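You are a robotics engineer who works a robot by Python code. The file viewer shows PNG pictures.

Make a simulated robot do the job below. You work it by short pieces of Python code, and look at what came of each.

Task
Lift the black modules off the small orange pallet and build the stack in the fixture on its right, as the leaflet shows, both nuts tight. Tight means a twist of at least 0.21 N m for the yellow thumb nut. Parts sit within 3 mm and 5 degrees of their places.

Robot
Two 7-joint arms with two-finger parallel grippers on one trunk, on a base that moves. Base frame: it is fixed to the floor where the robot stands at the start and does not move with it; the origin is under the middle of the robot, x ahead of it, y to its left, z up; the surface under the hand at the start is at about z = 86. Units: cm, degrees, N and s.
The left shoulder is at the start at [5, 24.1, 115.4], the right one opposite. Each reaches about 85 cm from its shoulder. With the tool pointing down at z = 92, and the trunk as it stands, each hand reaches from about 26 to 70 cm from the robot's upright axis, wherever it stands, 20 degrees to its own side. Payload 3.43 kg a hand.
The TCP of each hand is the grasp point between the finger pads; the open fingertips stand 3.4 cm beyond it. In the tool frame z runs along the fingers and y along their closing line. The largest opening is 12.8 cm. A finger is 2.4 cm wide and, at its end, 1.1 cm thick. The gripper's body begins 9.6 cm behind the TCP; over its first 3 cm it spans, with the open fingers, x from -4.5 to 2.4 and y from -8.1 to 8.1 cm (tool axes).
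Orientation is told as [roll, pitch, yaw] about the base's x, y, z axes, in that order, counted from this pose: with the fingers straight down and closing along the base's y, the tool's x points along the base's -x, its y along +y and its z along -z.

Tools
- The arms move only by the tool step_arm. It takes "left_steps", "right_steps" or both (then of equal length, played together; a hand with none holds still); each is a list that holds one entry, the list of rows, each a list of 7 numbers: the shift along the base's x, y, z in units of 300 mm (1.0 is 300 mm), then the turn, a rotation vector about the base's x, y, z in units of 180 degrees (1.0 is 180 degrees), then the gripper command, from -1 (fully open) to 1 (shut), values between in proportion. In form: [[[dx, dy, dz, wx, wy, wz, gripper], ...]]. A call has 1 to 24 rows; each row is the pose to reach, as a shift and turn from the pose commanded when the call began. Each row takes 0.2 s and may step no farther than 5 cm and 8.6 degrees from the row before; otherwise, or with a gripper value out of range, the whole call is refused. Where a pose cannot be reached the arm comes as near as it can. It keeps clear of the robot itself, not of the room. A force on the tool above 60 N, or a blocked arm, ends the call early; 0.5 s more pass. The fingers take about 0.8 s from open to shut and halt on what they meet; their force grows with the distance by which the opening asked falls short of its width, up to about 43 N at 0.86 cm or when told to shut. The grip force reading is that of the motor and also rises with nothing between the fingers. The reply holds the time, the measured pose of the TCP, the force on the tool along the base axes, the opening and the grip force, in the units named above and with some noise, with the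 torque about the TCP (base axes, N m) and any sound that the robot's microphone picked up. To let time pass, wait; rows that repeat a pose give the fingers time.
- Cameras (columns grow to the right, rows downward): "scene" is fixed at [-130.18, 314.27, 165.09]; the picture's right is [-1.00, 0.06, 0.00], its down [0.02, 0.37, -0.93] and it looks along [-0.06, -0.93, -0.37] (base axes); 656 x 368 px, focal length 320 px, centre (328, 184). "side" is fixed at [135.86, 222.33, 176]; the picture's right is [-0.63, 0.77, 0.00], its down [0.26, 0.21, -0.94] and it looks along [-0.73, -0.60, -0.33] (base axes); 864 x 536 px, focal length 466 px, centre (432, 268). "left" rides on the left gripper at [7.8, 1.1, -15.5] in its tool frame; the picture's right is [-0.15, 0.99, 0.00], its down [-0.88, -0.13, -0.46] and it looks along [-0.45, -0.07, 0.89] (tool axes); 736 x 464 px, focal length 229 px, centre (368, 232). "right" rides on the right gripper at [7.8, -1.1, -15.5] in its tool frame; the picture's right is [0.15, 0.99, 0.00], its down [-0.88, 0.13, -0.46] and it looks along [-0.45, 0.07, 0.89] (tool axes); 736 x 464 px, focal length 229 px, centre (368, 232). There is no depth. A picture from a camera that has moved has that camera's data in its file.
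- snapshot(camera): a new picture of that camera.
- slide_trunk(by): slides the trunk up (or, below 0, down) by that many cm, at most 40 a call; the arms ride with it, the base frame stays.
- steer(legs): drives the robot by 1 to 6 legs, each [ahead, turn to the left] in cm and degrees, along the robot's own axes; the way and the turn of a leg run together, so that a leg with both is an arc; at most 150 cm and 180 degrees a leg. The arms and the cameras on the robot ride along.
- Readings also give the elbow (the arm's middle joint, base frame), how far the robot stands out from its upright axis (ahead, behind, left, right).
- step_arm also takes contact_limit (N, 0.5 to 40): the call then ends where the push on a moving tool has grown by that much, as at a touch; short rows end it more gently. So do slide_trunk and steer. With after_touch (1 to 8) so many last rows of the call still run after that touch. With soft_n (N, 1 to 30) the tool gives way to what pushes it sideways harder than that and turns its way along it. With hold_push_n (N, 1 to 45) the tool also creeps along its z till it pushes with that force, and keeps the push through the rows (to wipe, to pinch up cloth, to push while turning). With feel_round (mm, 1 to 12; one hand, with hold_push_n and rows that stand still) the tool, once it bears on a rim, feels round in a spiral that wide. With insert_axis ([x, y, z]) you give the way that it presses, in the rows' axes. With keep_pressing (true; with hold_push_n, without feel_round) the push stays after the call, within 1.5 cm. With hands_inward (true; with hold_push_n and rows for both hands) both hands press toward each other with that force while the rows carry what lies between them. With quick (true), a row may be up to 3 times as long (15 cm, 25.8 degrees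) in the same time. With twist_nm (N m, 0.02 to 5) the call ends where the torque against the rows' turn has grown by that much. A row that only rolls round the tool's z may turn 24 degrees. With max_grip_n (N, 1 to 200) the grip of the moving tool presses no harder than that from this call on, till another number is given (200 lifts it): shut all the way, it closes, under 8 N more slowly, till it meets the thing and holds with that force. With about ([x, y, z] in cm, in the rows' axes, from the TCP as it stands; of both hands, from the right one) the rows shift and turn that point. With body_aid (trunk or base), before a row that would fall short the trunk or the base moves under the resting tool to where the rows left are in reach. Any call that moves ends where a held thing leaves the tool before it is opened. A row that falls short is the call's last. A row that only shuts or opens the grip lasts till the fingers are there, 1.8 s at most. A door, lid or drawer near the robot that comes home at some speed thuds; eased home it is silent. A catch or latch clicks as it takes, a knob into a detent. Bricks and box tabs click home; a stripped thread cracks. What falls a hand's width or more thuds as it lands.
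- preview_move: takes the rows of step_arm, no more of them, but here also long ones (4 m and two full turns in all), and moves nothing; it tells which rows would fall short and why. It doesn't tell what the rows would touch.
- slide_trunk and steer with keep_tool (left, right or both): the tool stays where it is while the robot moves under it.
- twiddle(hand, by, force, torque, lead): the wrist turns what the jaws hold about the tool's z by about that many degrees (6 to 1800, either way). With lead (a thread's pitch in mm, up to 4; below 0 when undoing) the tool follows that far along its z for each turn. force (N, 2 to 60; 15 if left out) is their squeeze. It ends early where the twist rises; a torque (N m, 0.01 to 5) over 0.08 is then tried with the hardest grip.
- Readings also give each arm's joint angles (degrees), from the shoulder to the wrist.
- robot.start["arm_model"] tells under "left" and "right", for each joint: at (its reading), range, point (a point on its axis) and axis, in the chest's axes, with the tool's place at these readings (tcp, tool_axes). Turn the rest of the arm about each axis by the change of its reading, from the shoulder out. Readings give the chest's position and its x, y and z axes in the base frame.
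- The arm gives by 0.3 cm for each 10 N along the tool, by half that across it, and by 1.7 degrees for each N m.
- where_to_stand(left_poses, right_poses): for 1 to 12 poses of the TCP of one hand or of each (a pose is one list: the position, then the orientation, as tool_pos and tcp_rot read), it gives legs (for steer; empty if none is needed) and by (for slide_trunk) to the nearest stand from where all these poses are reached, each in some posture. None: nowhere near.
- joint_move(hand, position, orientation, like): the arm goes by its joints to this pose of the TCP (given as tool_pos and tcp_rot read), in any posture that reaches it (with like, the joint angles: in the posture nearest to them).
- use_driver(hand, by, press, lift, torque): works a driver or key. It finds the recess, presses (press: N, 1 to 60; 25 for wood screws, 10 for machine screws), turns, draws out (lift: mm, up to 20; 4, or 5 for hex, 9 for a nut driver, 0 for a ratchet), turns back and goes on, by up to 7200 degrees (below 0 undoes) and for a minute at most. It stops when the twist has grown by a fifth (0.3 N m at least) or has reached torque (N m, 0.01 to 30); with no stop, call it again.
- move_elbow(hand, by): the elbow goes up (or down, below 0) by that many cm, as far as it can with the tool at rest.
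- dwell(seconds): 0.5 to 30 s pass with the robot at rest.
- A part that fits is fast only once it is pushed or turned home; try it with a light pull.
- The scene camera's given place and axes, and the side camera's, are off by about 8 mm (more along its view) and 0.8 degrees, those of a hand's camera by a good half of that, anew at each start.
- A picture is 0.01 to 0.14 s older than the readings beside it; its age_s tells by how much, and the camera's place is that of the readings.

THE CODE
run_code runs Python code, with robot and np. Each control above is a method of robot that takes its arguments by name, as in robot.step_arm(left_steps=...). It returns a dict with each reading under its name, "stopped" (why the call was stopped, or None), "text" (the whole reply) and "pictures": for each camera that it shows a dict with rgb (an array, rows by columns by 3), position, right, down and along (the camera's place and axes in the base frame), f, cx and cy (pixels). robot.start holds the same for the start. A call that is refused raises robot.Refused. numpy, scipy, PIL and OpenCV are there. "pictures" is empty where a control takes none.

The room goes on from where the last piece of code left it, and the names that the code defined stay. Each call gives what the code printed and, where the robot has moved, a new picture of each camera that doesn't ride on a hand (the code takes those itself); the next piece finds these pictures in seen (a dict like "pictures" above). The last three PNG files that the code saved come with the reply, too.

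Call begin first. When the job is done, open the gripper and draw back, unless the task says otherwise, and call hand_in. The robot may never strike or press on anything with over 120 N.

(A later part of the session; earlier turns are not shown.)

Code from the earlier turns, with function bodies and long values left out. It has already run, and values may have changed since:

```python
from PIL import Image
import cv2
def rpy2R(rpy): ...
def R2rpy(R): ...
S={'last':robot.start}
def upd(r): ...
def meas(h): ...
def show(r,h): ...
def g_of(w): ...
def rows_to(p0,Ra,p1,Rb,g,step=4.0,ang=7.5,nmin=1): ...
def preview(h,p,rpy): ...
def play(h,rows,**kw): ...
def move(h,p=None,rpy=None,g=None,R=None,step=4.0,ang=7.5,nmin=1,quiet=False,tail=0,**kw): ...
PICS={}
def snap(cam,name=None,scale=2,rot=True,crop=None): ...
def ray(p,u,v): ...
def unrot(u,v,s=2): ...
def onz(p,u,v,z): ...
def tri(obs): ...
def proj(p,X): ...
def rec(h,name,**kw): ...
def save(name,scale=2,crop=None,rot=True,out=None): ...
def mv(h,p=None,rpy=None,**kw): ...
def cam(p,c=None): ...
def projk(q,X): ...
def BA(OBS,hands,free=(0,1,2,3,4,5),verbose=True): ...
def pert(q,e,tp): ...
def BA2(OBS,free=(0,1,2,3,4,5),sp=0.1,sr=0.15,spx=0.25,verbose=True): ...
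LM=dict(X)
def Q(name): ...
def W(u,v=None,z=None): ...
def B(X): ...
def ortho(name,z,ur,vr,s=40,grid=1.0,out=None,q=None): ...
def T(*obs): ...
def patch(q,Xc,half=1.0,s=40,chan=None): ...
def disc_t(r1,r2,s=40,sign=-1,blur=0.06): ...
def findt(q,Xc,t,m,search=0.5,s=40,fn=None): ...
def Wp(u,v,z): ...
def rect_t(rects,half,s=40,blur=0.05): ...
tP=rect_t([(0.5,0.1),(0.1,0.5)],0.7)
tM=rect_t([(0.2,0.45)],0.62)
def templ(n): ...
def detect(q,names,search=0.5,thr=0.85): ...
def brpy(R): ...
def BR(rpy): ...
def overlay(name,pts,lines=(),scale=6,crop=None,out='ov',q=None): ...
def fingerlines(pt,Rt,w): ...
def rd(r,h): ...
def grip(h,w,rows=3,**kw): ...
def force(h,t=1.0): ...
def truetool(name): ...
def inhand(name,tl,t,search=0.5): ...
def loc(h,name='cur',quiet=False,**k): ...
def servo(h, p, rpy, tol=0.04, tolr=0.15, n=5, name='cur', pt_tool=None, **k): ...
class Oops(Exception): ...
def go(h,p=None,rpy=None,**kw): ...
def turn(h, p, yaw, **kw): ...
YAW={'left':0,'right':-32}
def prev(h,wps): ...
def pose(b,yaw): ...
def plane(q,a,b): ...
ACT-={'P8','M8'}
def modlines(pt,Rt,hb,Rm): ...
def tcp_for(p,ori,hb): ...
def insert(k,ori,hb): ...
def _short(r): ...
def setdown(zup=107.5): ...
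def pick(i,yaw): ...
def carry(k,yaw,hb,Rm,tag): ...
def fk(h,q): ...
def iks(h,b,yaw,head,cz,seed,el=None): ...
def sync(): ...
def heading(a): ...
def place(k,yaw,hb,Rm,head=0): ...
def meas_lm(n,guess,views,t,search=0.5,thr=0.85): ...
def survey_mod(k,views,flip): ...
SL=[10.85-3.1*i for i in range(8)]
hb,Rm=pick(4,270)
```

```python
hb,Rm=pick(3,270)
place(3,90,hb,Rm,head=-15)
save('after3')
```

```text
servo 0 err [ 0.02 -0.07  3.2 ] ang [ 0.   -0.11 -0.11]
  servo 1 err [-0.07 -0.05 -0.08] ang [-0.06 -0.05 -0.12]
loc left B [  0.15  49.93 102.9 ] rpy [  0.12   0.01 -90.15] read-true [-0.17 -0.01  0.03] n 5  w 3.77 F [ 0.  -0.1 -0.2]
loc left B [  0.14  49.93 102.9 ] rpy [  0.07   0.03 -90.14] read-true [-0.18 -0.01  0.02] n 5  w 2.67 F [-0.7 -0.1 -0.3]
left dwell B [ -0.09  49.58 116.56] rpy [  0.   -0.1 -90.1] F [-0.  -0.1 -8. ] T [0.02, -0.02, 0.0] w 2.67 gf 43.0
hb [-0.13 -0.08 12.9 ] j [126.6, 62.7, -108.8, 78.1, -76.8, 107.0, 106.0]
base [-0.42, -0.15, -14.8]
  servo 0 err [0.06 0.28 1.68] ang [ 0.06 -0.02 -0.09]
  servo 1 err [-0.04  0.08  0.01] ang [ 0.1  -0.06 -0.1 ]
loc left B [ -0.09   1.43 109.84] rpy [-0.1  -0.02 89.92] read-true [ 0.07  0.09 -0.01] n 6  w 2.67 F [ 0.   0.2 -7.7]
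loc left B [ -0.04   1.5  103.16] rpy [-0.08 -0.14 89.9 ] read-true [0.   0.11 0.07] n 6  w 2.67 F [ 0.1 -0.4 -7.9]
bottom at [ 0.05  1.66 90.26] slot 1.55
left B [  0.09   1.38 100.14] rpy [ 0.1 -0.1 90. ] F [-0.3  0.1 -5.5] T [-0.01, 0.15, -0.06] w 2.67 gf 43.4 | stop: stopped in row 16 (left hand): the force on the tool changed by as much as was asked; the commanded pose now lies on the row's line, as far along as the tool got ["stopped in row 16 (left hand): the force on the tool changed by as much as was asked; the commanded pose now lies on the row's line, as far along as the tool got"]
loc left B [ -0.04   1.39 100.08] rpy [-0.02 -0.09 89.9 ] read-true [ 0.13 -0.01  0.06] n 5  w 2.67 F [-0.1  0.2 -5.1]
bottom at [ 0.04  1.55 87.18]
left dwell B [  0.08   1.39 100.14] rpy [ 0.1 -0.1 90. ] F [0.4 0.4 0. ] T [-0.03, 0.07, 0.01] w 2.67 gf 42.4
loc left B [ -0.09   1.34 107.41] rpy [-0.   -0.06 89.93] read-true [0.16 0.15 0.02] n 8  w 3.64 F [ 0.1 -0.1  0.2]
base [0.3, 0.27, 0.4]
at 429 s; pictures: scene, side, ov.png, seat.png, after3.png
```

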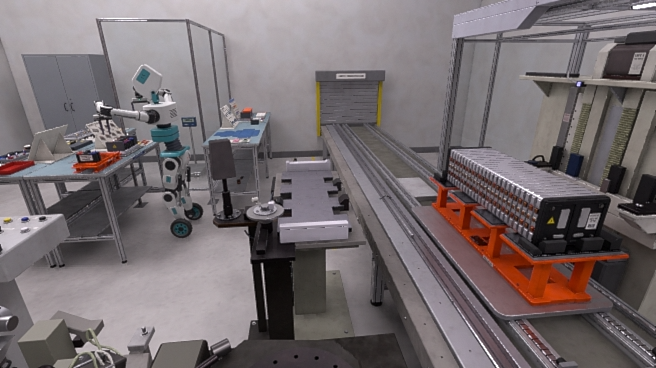

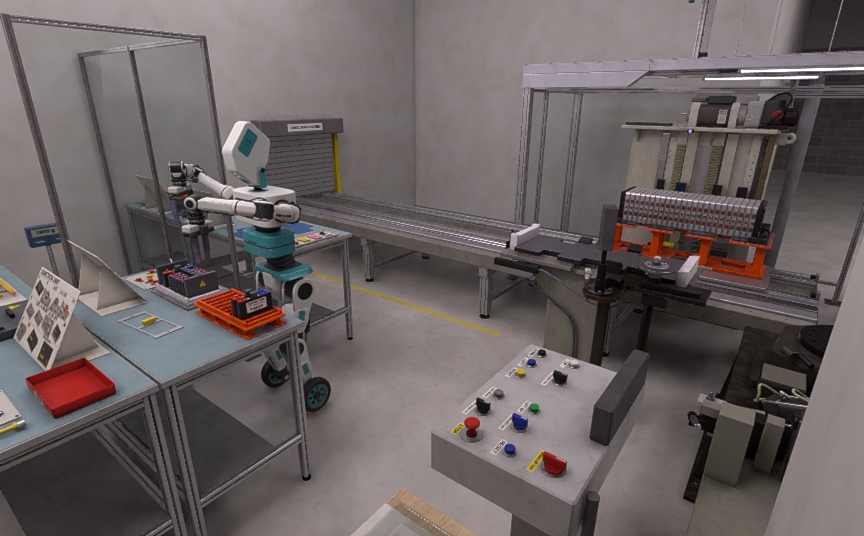

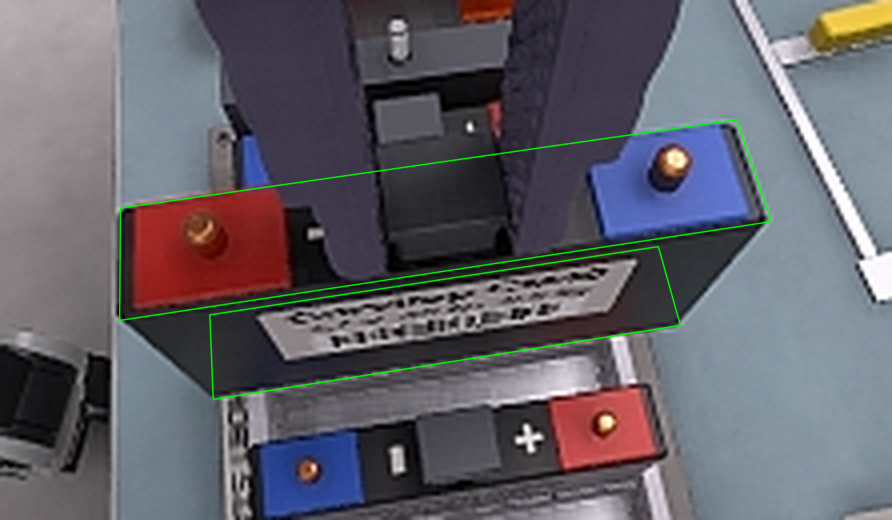

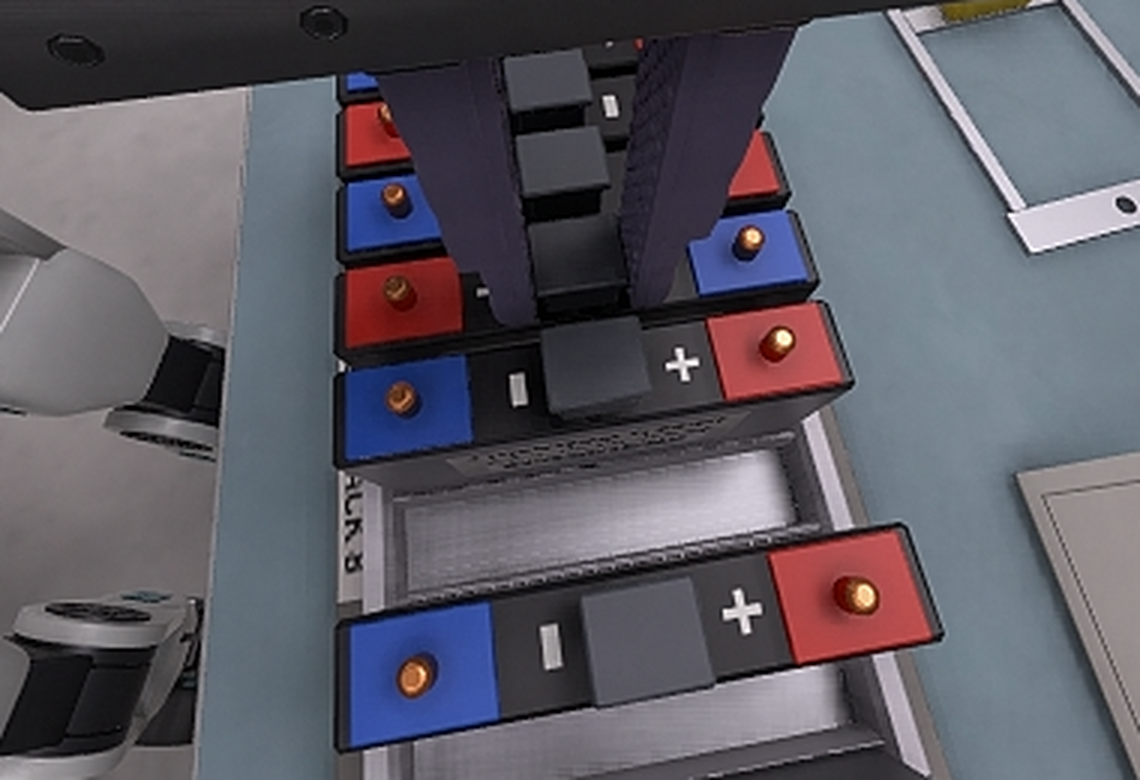

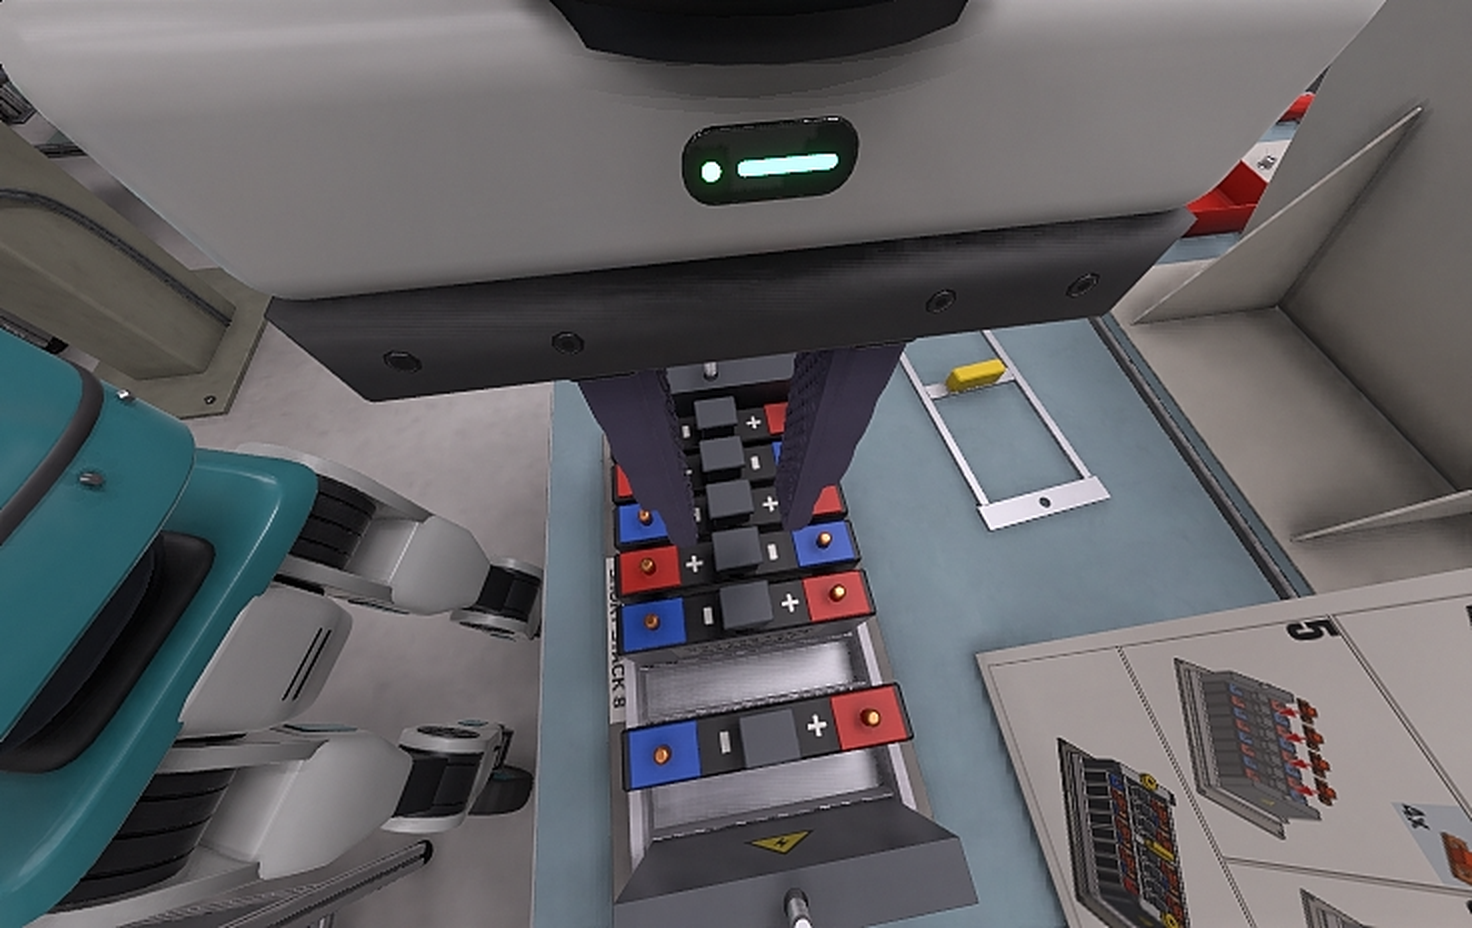

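```python
def padx(name,zt):
    q=Q(name); pt,Rt=PICS[name]['true']; out=[]
    for sy in(1,-1):
        xs=np.arange(-1.8,1.8,0.02); ys=sy*np.arange(6.3,6.8,0.05)
        Xg,Yg=np.meshgrid(xs,ys); P=pt+np.stack([Xg,Yg,0*Xg+zt],-1)@Rt.T
        uv=projk(q,P).astype(np.float32)-.5; im=cv2.remap(q['rgb'].astype(np.float32),uv[...,0],uv[...,1],cv2.INTER_LINEAR).mean(0)
        s=np.abs(im[:,0]-im[:,2]); m=np.median(s[70:110]); i=90
        while i<len(s)-1 and s[i]>m/2: i+=1
        out.append(round(xs[i],2))
    return out
print('prev',hb.round(2),padx('g0',hb[2]-9.25))
hb,Rm=pick(2,270)
print('pads',padx('g0',hb[2]-9.25))
place(5,90,hb,Rm,head=-19)
save('after5')
```

```text
prev [-0.13 -0.08 12.9 ] [np.float64(1.06), np.float64(1.08)]
  servo 0 err [ 0.13 -0.05  2.95] ang [-0.01 -0.04  0.02]
  servo 1 err [ 0.03 -0.02  0.03] ang [-0.13  0.07  0.04]
loc left B [ -0.04  53.62 102.87] rpy [  0.01  -0.09 -89.96] read-true [-0.2  -0.02 -0.09] n 2  w 3.78 F [-0. -0. -0.]
loc left B [ -0.02  53.62 102.86] rpy [  0.05  -0.11 -89.96] read-true [-0.2  -0.01 -0.08] n 2  w 2.69 F [ 0.5  0.  -0.2]
left dwell B [ -0.15  53.62 116.75] rpy [ -0.1  -0.1 -89.9] F [-0.5 -0.3 -7.9] T [0.02, -0.02, 0.02] w 2.69 gf 42.9
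hb [ 0.02  0.01 12.86] j [121.9, 64.8, -103.0, 72.7, -81.8, 109.3, 99.3]
pads [np.float64(1.18), np.float64(1.18)]
base [-0.21, -0.1, -18.7]
  servo 0 err [-0.09  0.24  1.4 ] ang [ 0.   -0.16 -0.19]
  servo 1 err [ 0.15 -0.17  0.12] ang [ 0.06 -0.13 -0.2 ]
  servo 2 err [ 0.07  0.03 -0.02] ang [ 0.05 -0.14 -0.17]
loc left B [ -0.09  -4.72 109.84] rpy [-0.15 -0.04 89.81] read-true [0.07 0.03 0.15] n 8 CEF w 2.69 F [ 0.1 -0.1 -7.8]
loc left B [  0.04  -4.59 103.27] rpy [-0.15 -0.04 89.81] read-true [0.05 0.12 0.05] n 7 CEF w 2.69 F [ 0.4  0.4 -7.8]
bottom at [ 0.07 -4.6  90.41] slot -4.65
left B [  0.09  -4.66 100.18] rpy [-0.1  0.2 90. ] F [ 0.7 -0.5 -5.6] T [-0.04, 0.21, -0.02] w 2.69 gf 43.1 | stop: stopped in row 16 (left hand): the force on the tool changed by as much as was asked; the commanded pose now lies on the row's line, as far along as the tool got ["stopped in row 16 (left hand): the force on the tool changed by as much as was asked; the commanded pose now lies on the row's line, as far along as the tool got"]
loc left B [ -0.02  -4.59 100.06] rpy [-0.    0.3  90.08] read-true [ 0.09 -0.02  0.12] n 5 EF w 2.69 F [ 0.7 -1.1 -5.1]
bottom at [-0.03 -4.68 87.21]
left dwell B [  0.06  -4.66 100.18] rpy [ 0.  0. 90.] F [-0.2 -0.5 -3. ] T [0.0, 0.05, 0.1] w 2.69 gf 42.8
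loc left B [ -0.11  -4.65 107.37] rpy [ 0.02  0.05 90.06] read-true [0.07 0.13 0.11] n 9 CEF w 3.67 F [ 0.2 -0.2 -0. ]
base [-0.26, 0.02, 0.1]
at 481 s; pictures: scene, side, ov.png, seat.png, after5.png
```

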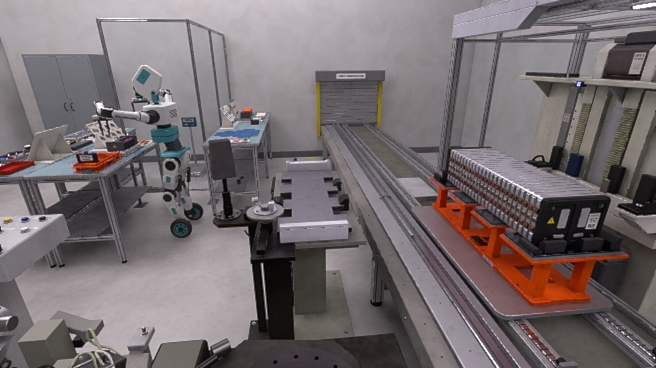

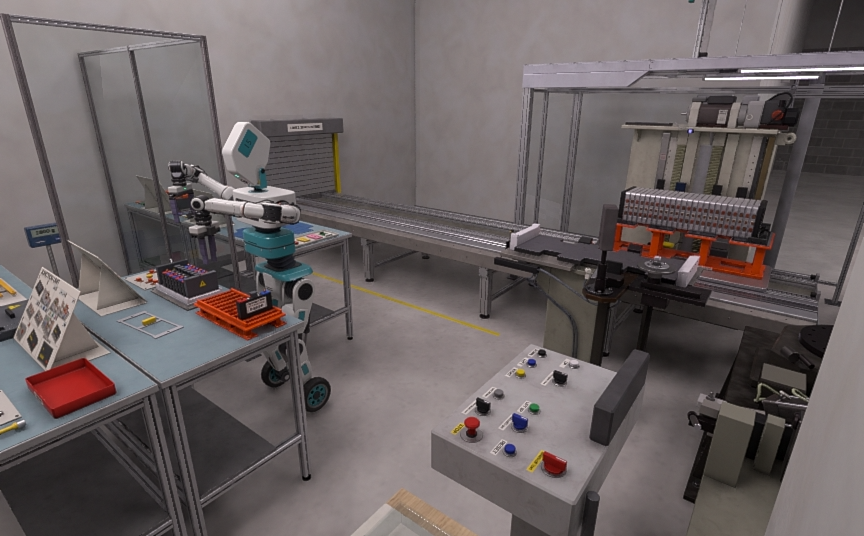

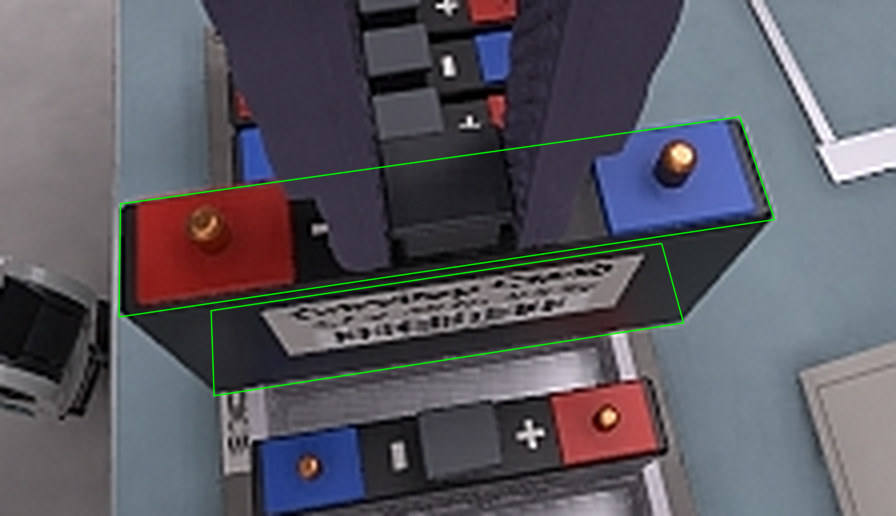

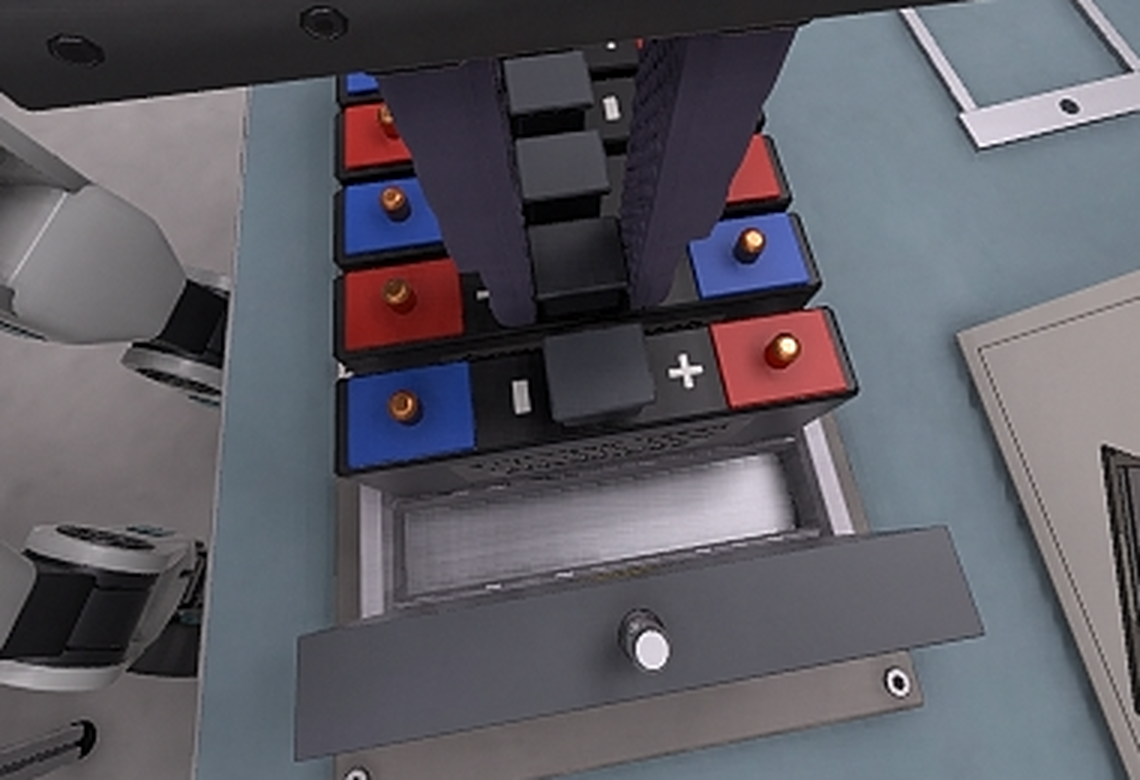

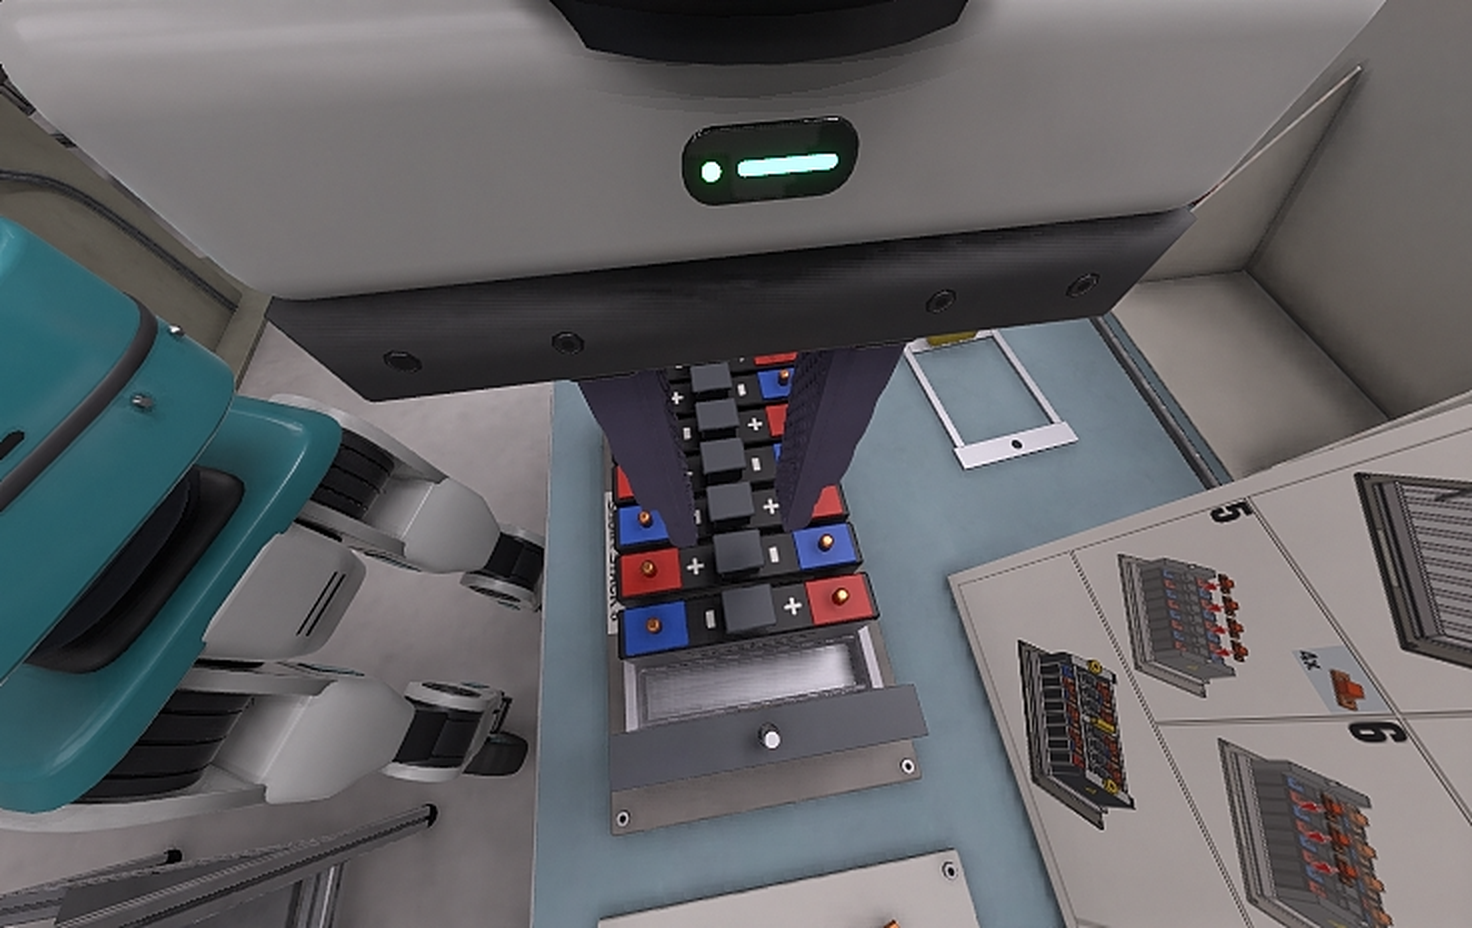

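```python
hb,Rm=pick(1,270)
px=padx('g0',hb[2]-9.25); print('pads',px)
hb[0]=np.mean(px)-1.18; hb[1]=0; print(hb)
place(7,90,hb,Rm,head=-21)
save('after7')
```

```text
servo 0 err [0.26 0.02 2.85] ang [ 0.01  0.05 -0.1 ]
  servo 1 err [-0.09  0.06 -0.1 ] ang [-0.01 -0.05 -0.11]
loc left B [ -0.11  57.28 102.89] rpy [  0.08   0.01 -90.21] read-true [0.15 0.11 0.16] n 0  w 3.79 F [ 0.1 -0.  -0.1]
loc left B [ -0.1   57.29 102.89] rpy [  0.12   0.03 -90.2 ] read-true [0.15 0.11 0.16] n 0  w 2.64 F [ 0.5 -0.3 -0. ]
left dwell B [ -0.1   57.68 116.7 ] rpy [  0.   0. -90.] F [ 0.1  0.2 -7.6] T [-0.02, -0.01, 0.0] w 2.64 gf 43.3
hb [ 0.12  0.04 12.89] j [120.2, 65.1, -99.5, 64.9, -86.2, 111.6, 91.1]
pads [np.float64(1.32), np.float64(1.3)]
[ 0.13        0.         12.89413818]
base [0.36, -0.1, -21.0]
  servo 0 err [-0.02 -0.23  1.57] ang [ 0.17 -0.15 -0.09]
  servo 1 err [0.11 0.03 0.09] ang [ 0.16 -0.19 -0.11]
loc left B [ -0.05 -10.65 109.89] rpy [-0.16 -0.21 89.93] read-true [0.02 0.07 0.11] n 7 ACEF w 2.64 F [ 0.2 -0.  -8.1]
loc left B [  0.02 -10.71 103.18] rpy [-0.21 -0.14 89.9 ] read-true [0.07 0.09 0.09] n 6 ACEF w 2.64 F [ 0.2 -0.  -7.2]
bottom at [  0.07 -10.8   90.29] slot -10.85
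left B [  0.05 -10.63 100.27] rpy [-0.1  0.1 90. ] F [ 0.2 -2.6 -7.4] T [-0.24, 0.02, 0.02] w 2.64 gf 43.0 | stop: stopped in row 15 (left hand): the force on the tool changed by as much as was asked; the commanded pose now lies on the row's line, as far along as the tool got ["stopped in row 15 (left hand): the force on the tool changed by as much as was asked; the commanded pose now lies on the row's line, as far along as the tool got"]
loc left B [ -0.03 -10.75 100.24] rpy [-0.09  0.07 90.  ] read-true [0.08 0.12 0.02] n 5 ACEF w 2.64 F [-0.1 -2.  -8. ]
bottom at [ -0.01 -10.89  87.35]
left dwell B [  0.06 -10.66 100.24] rpy [-0.1  0.  89.9] F [ 1.9 -1.4 -3. ] T [-0.09, 0.02, 0.1] w 2.64 gf 43.3
loc left B [ -0.04 -10.71 107.4 ] rpy [-0.05 -0.15 90.02] read-true [0.02 0.19 0.05] n 8 ACEF w 3.66 F [0.2 0.2 0.1]
base [0.21, 0.3, 0.0]
at 532 s; pictures: scene, side, ov.png, seat.png, after7.png
```

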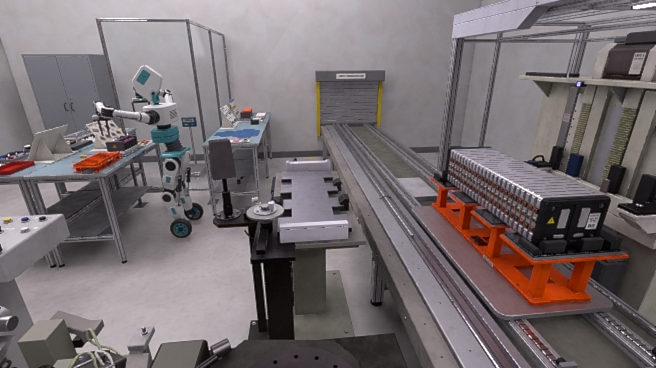

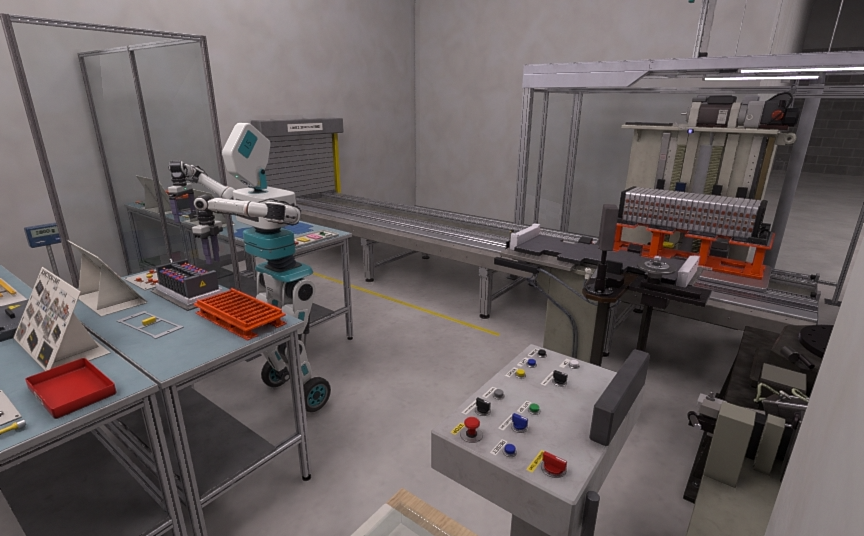

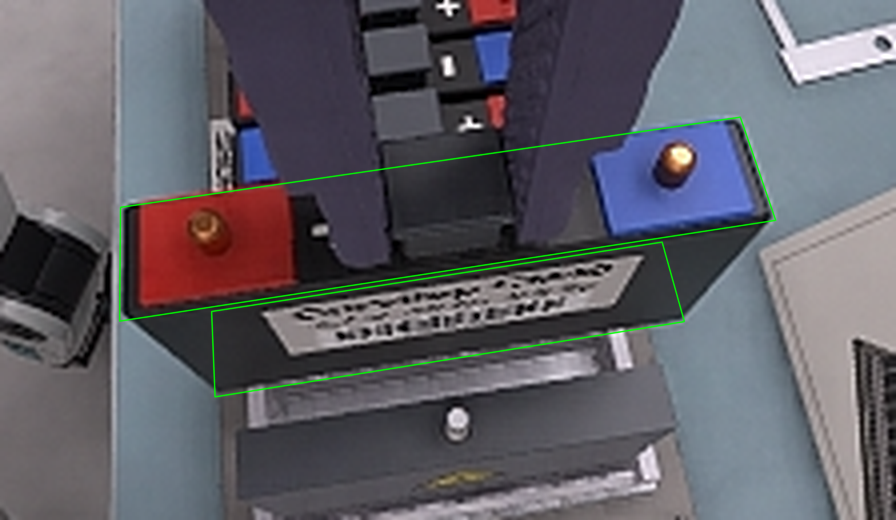

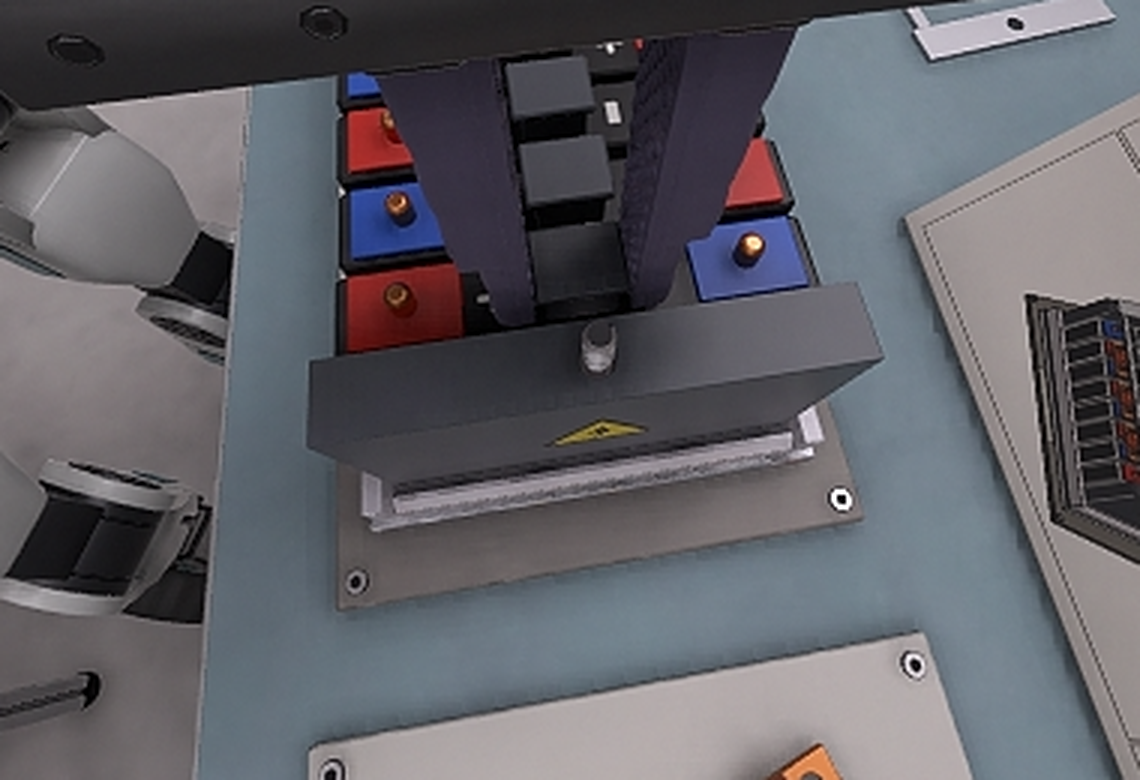

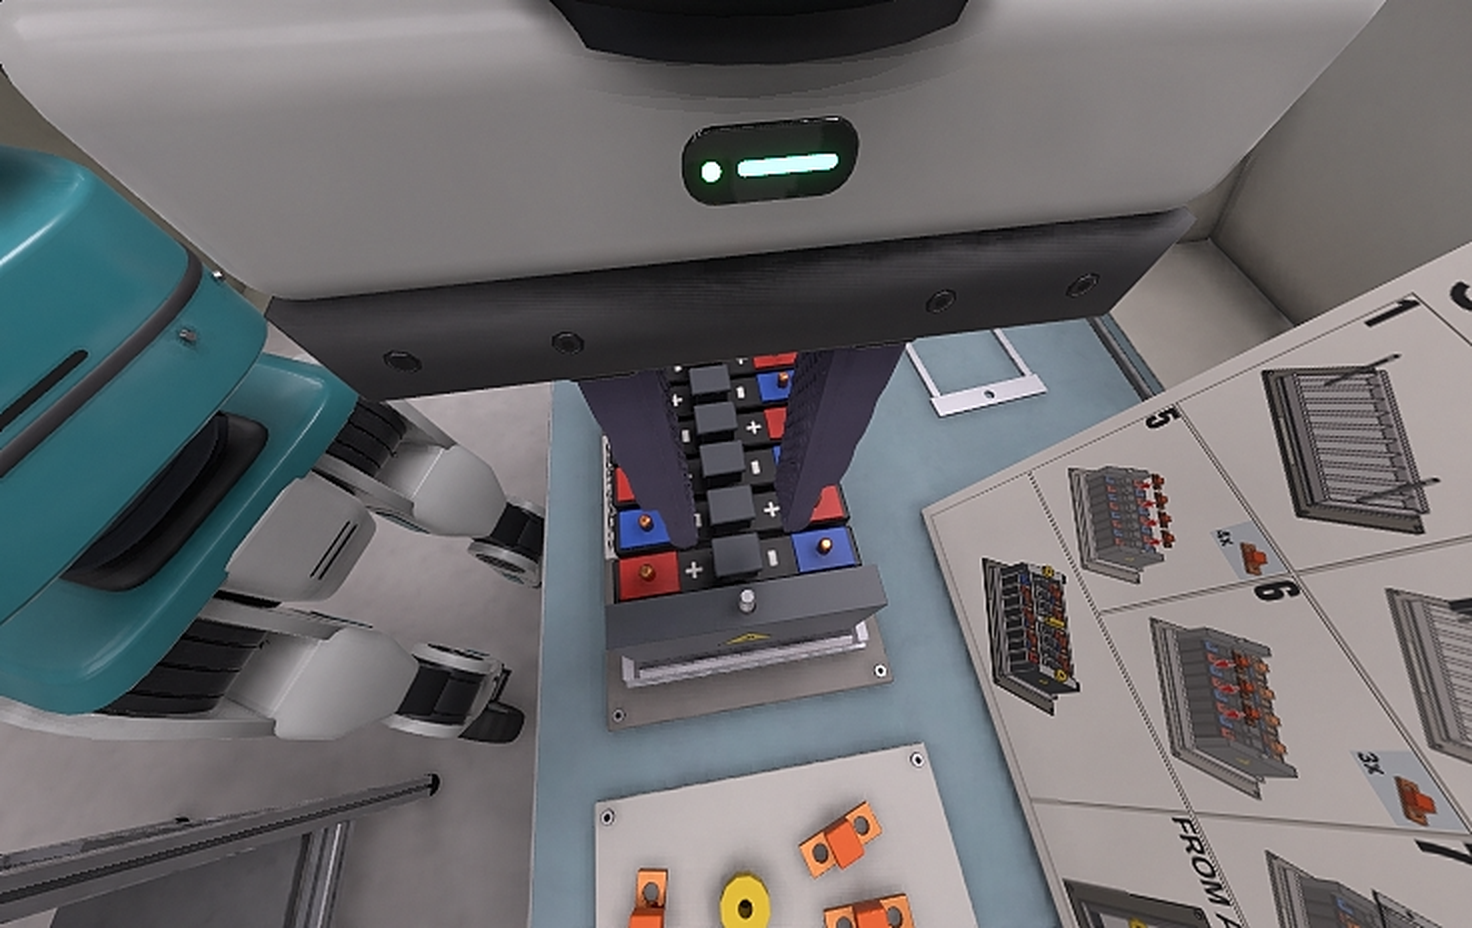

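```python
turn('left',[-6,36,112],120,quiet=True)
heading(10)
print(rd(S['last'],'right'),YAW)
YAW['right']=float(brpy(meas('right')[1])[2])
turn('right',[-2,-12,110],-5,quiet=True)
turn('right',[6,-6,108],0,quiet=True)
loc('right','s3')
go('right',[6,6,108],quiet=True); loc('right','s4',out=False)
print(S['last']['right_joint angles'])
turn('right',[-6,0,108],-180,quiet=True); loc('right','s5')
for k in range(8): survey_mod(k,['s3','s4','s5'],k%2==1)
```

```text
base [0.24, 0.1, 9.8]
B [-10.15 -16.4  119.9 ] rpy [ -0.1   0.  -49.8] F [0.2 0.2 0.1] T [0.02, 0.0, 0.04] w 12.79 gf 0.2 {'left': 129.8, 'right': -49.8}
loc right B [  5.92  -6.23 107.96] rpy [ 0.12 -0.07 -0.02] read-true [0.16 0.26 0.08] n 15 ACD w 12.79 F [-0.2 -0.1 -0. ]
loc right B [  5.94   6.12 107.94] rpy [ 0.11 -0.06 -0.04] read-true [-0.    0.19 -0.01] n 12 D w 12.79 F [-0.1 -0.2  0.1]
[111.0, 13.7, -106.0, 70.4, -67.2, 87.1, -118.6]
loc right B [ -5.97   0.09 108.08] rpy [ -0.12   0.01 179.87] read-true [ 0.09 -0.18  0.05] n 14 ABCD w 12.79 F [-0.1  0.1 -0.3]
P 0 dev [-0.06  0.01  0.  ] 3 [ 2.56 10.85 96.28]
M 0 dev [-0.06  0.01  0.  ] 3 [-2.2  10.86 96.27]
P 1 dev [-0.01 -0.05  0.  ] 3 [-2.64  7.7  96.27]
M 1 dev [-0.02 -0.04  0.  ] 3 [ 2.12  7.71 96.27]
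P 2 dev [-0.04  0.    0.  ] 3 [ 2.58  4.65 96.27]
M 2 dev [-0.04  0.    0.  ] 3 [-2.18  4.65 96.26]
P 3 dev [-0.02 -0.    0.  ] 3 [-2.64  1.55 96.27]
M 3 dev [-0.03 -0.    0.  ] 3 [ 2.11  1.55 96.27]
P 4 dev [-0.07  0.    0.  ] 3 [ 2.55 -1.55 96.27]
M 4 dev [-0.07  0.02  0.  ] 3 [-2.21 -1.53 96.27]
P 5 dev [-0. -0.  0.] 3 [-2.62 -4.65 96.29]
M 5 dev [-0.01 -0.    0.  ] 3 [ 2.13 -4.65 96.27]
P 6 dev [ 0.01 -0.02  0.  ] 3 [ 2.63 -7.77 96.26]
M 6 dev [ 0.01 -0.02  0.  ] 3 [-2.13 -7.76 96.28]
P 7 dev [-0.03 -0.02  0.  ] 3 [ -2.65 -10.86  96.28]
M 7 dev [-0.04 -0.01  0.  ] 3 [  2.1  -10.86  96.26]
at 547 s; pictures: scene, side, s3.png, s5.png
```

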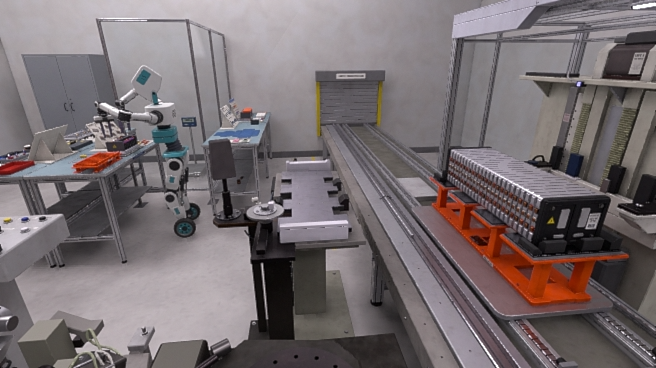

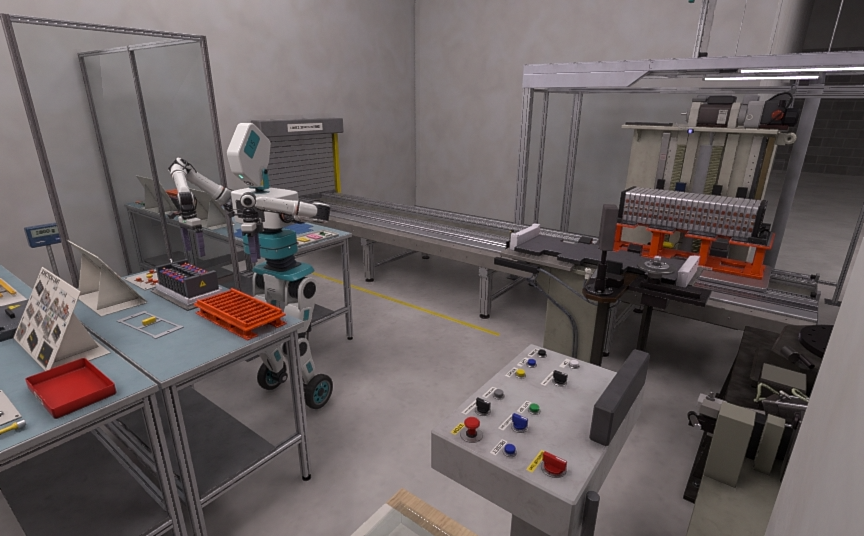

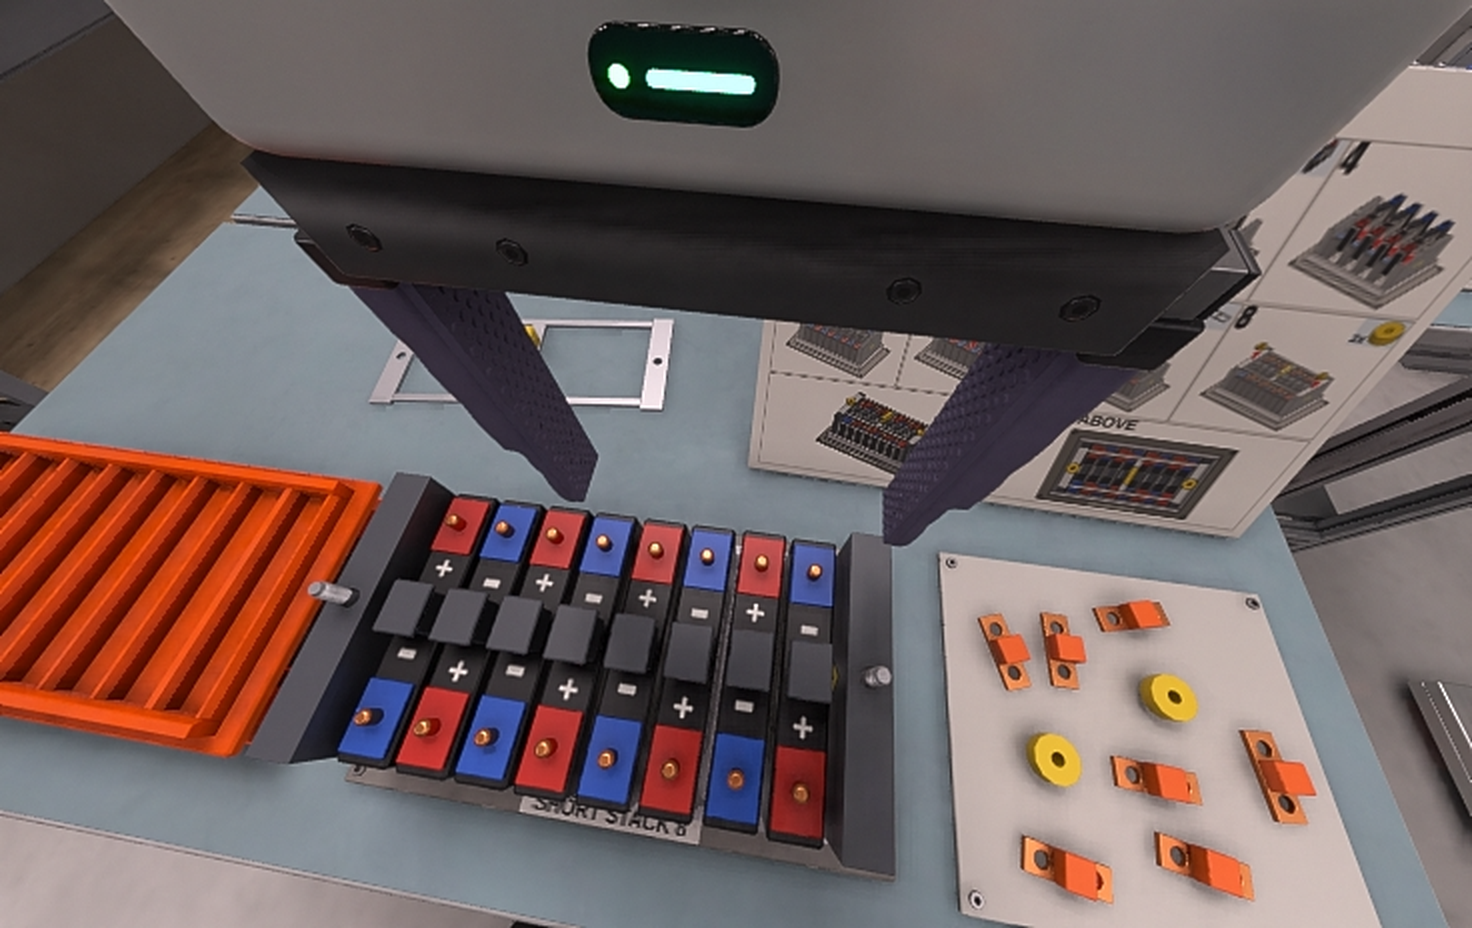

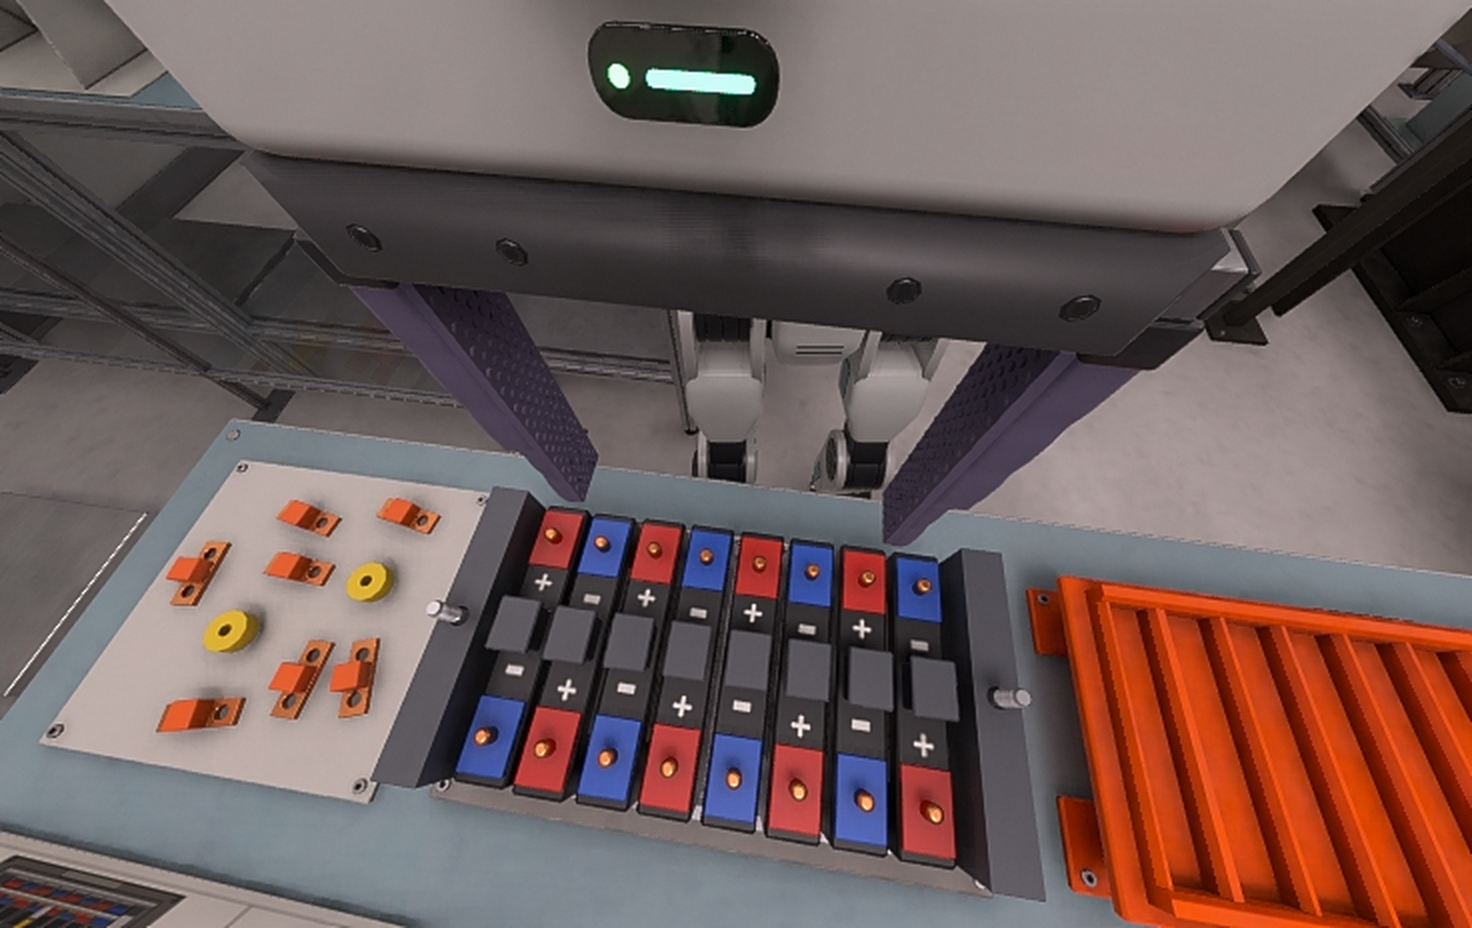

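```python
a=ortho('r1',86.0,(-10,10),(-47,-23),s=36); b=ortho('r5',86.0,(-10,10),(-47,-23),s=36)
Image.fromarray(np.hstack([a,b])).save('a.png')
save('r7',scale=8,crop=(250,30,410,130),out='b')
print(T(('r1',588,764),('r5',719,568),('r6',465,643)),T(('r1',643,783),('r6',518,659),('r4',834,545)))
print('block top',T(('r7',693,748),('r1',604,527),('r4',656,566)),T(('r7',729,775),('r1',634,548)))
```

```text
(array([ -8.01, -27.57,  86.19]), array([0.08, 0.12, 0.12])) (array([ -8.49, -30.65,  86.07]), array([0.03, 0.06, 0.06]))
block top (array([  4.39, -26.24,  89.08]), array([0.61, 0.2 , 0.71])) (array([  3.66, -27.88,  87.22]), array([0.04, 0.04]))
at 547 s; pictures: a.png, b.png
```

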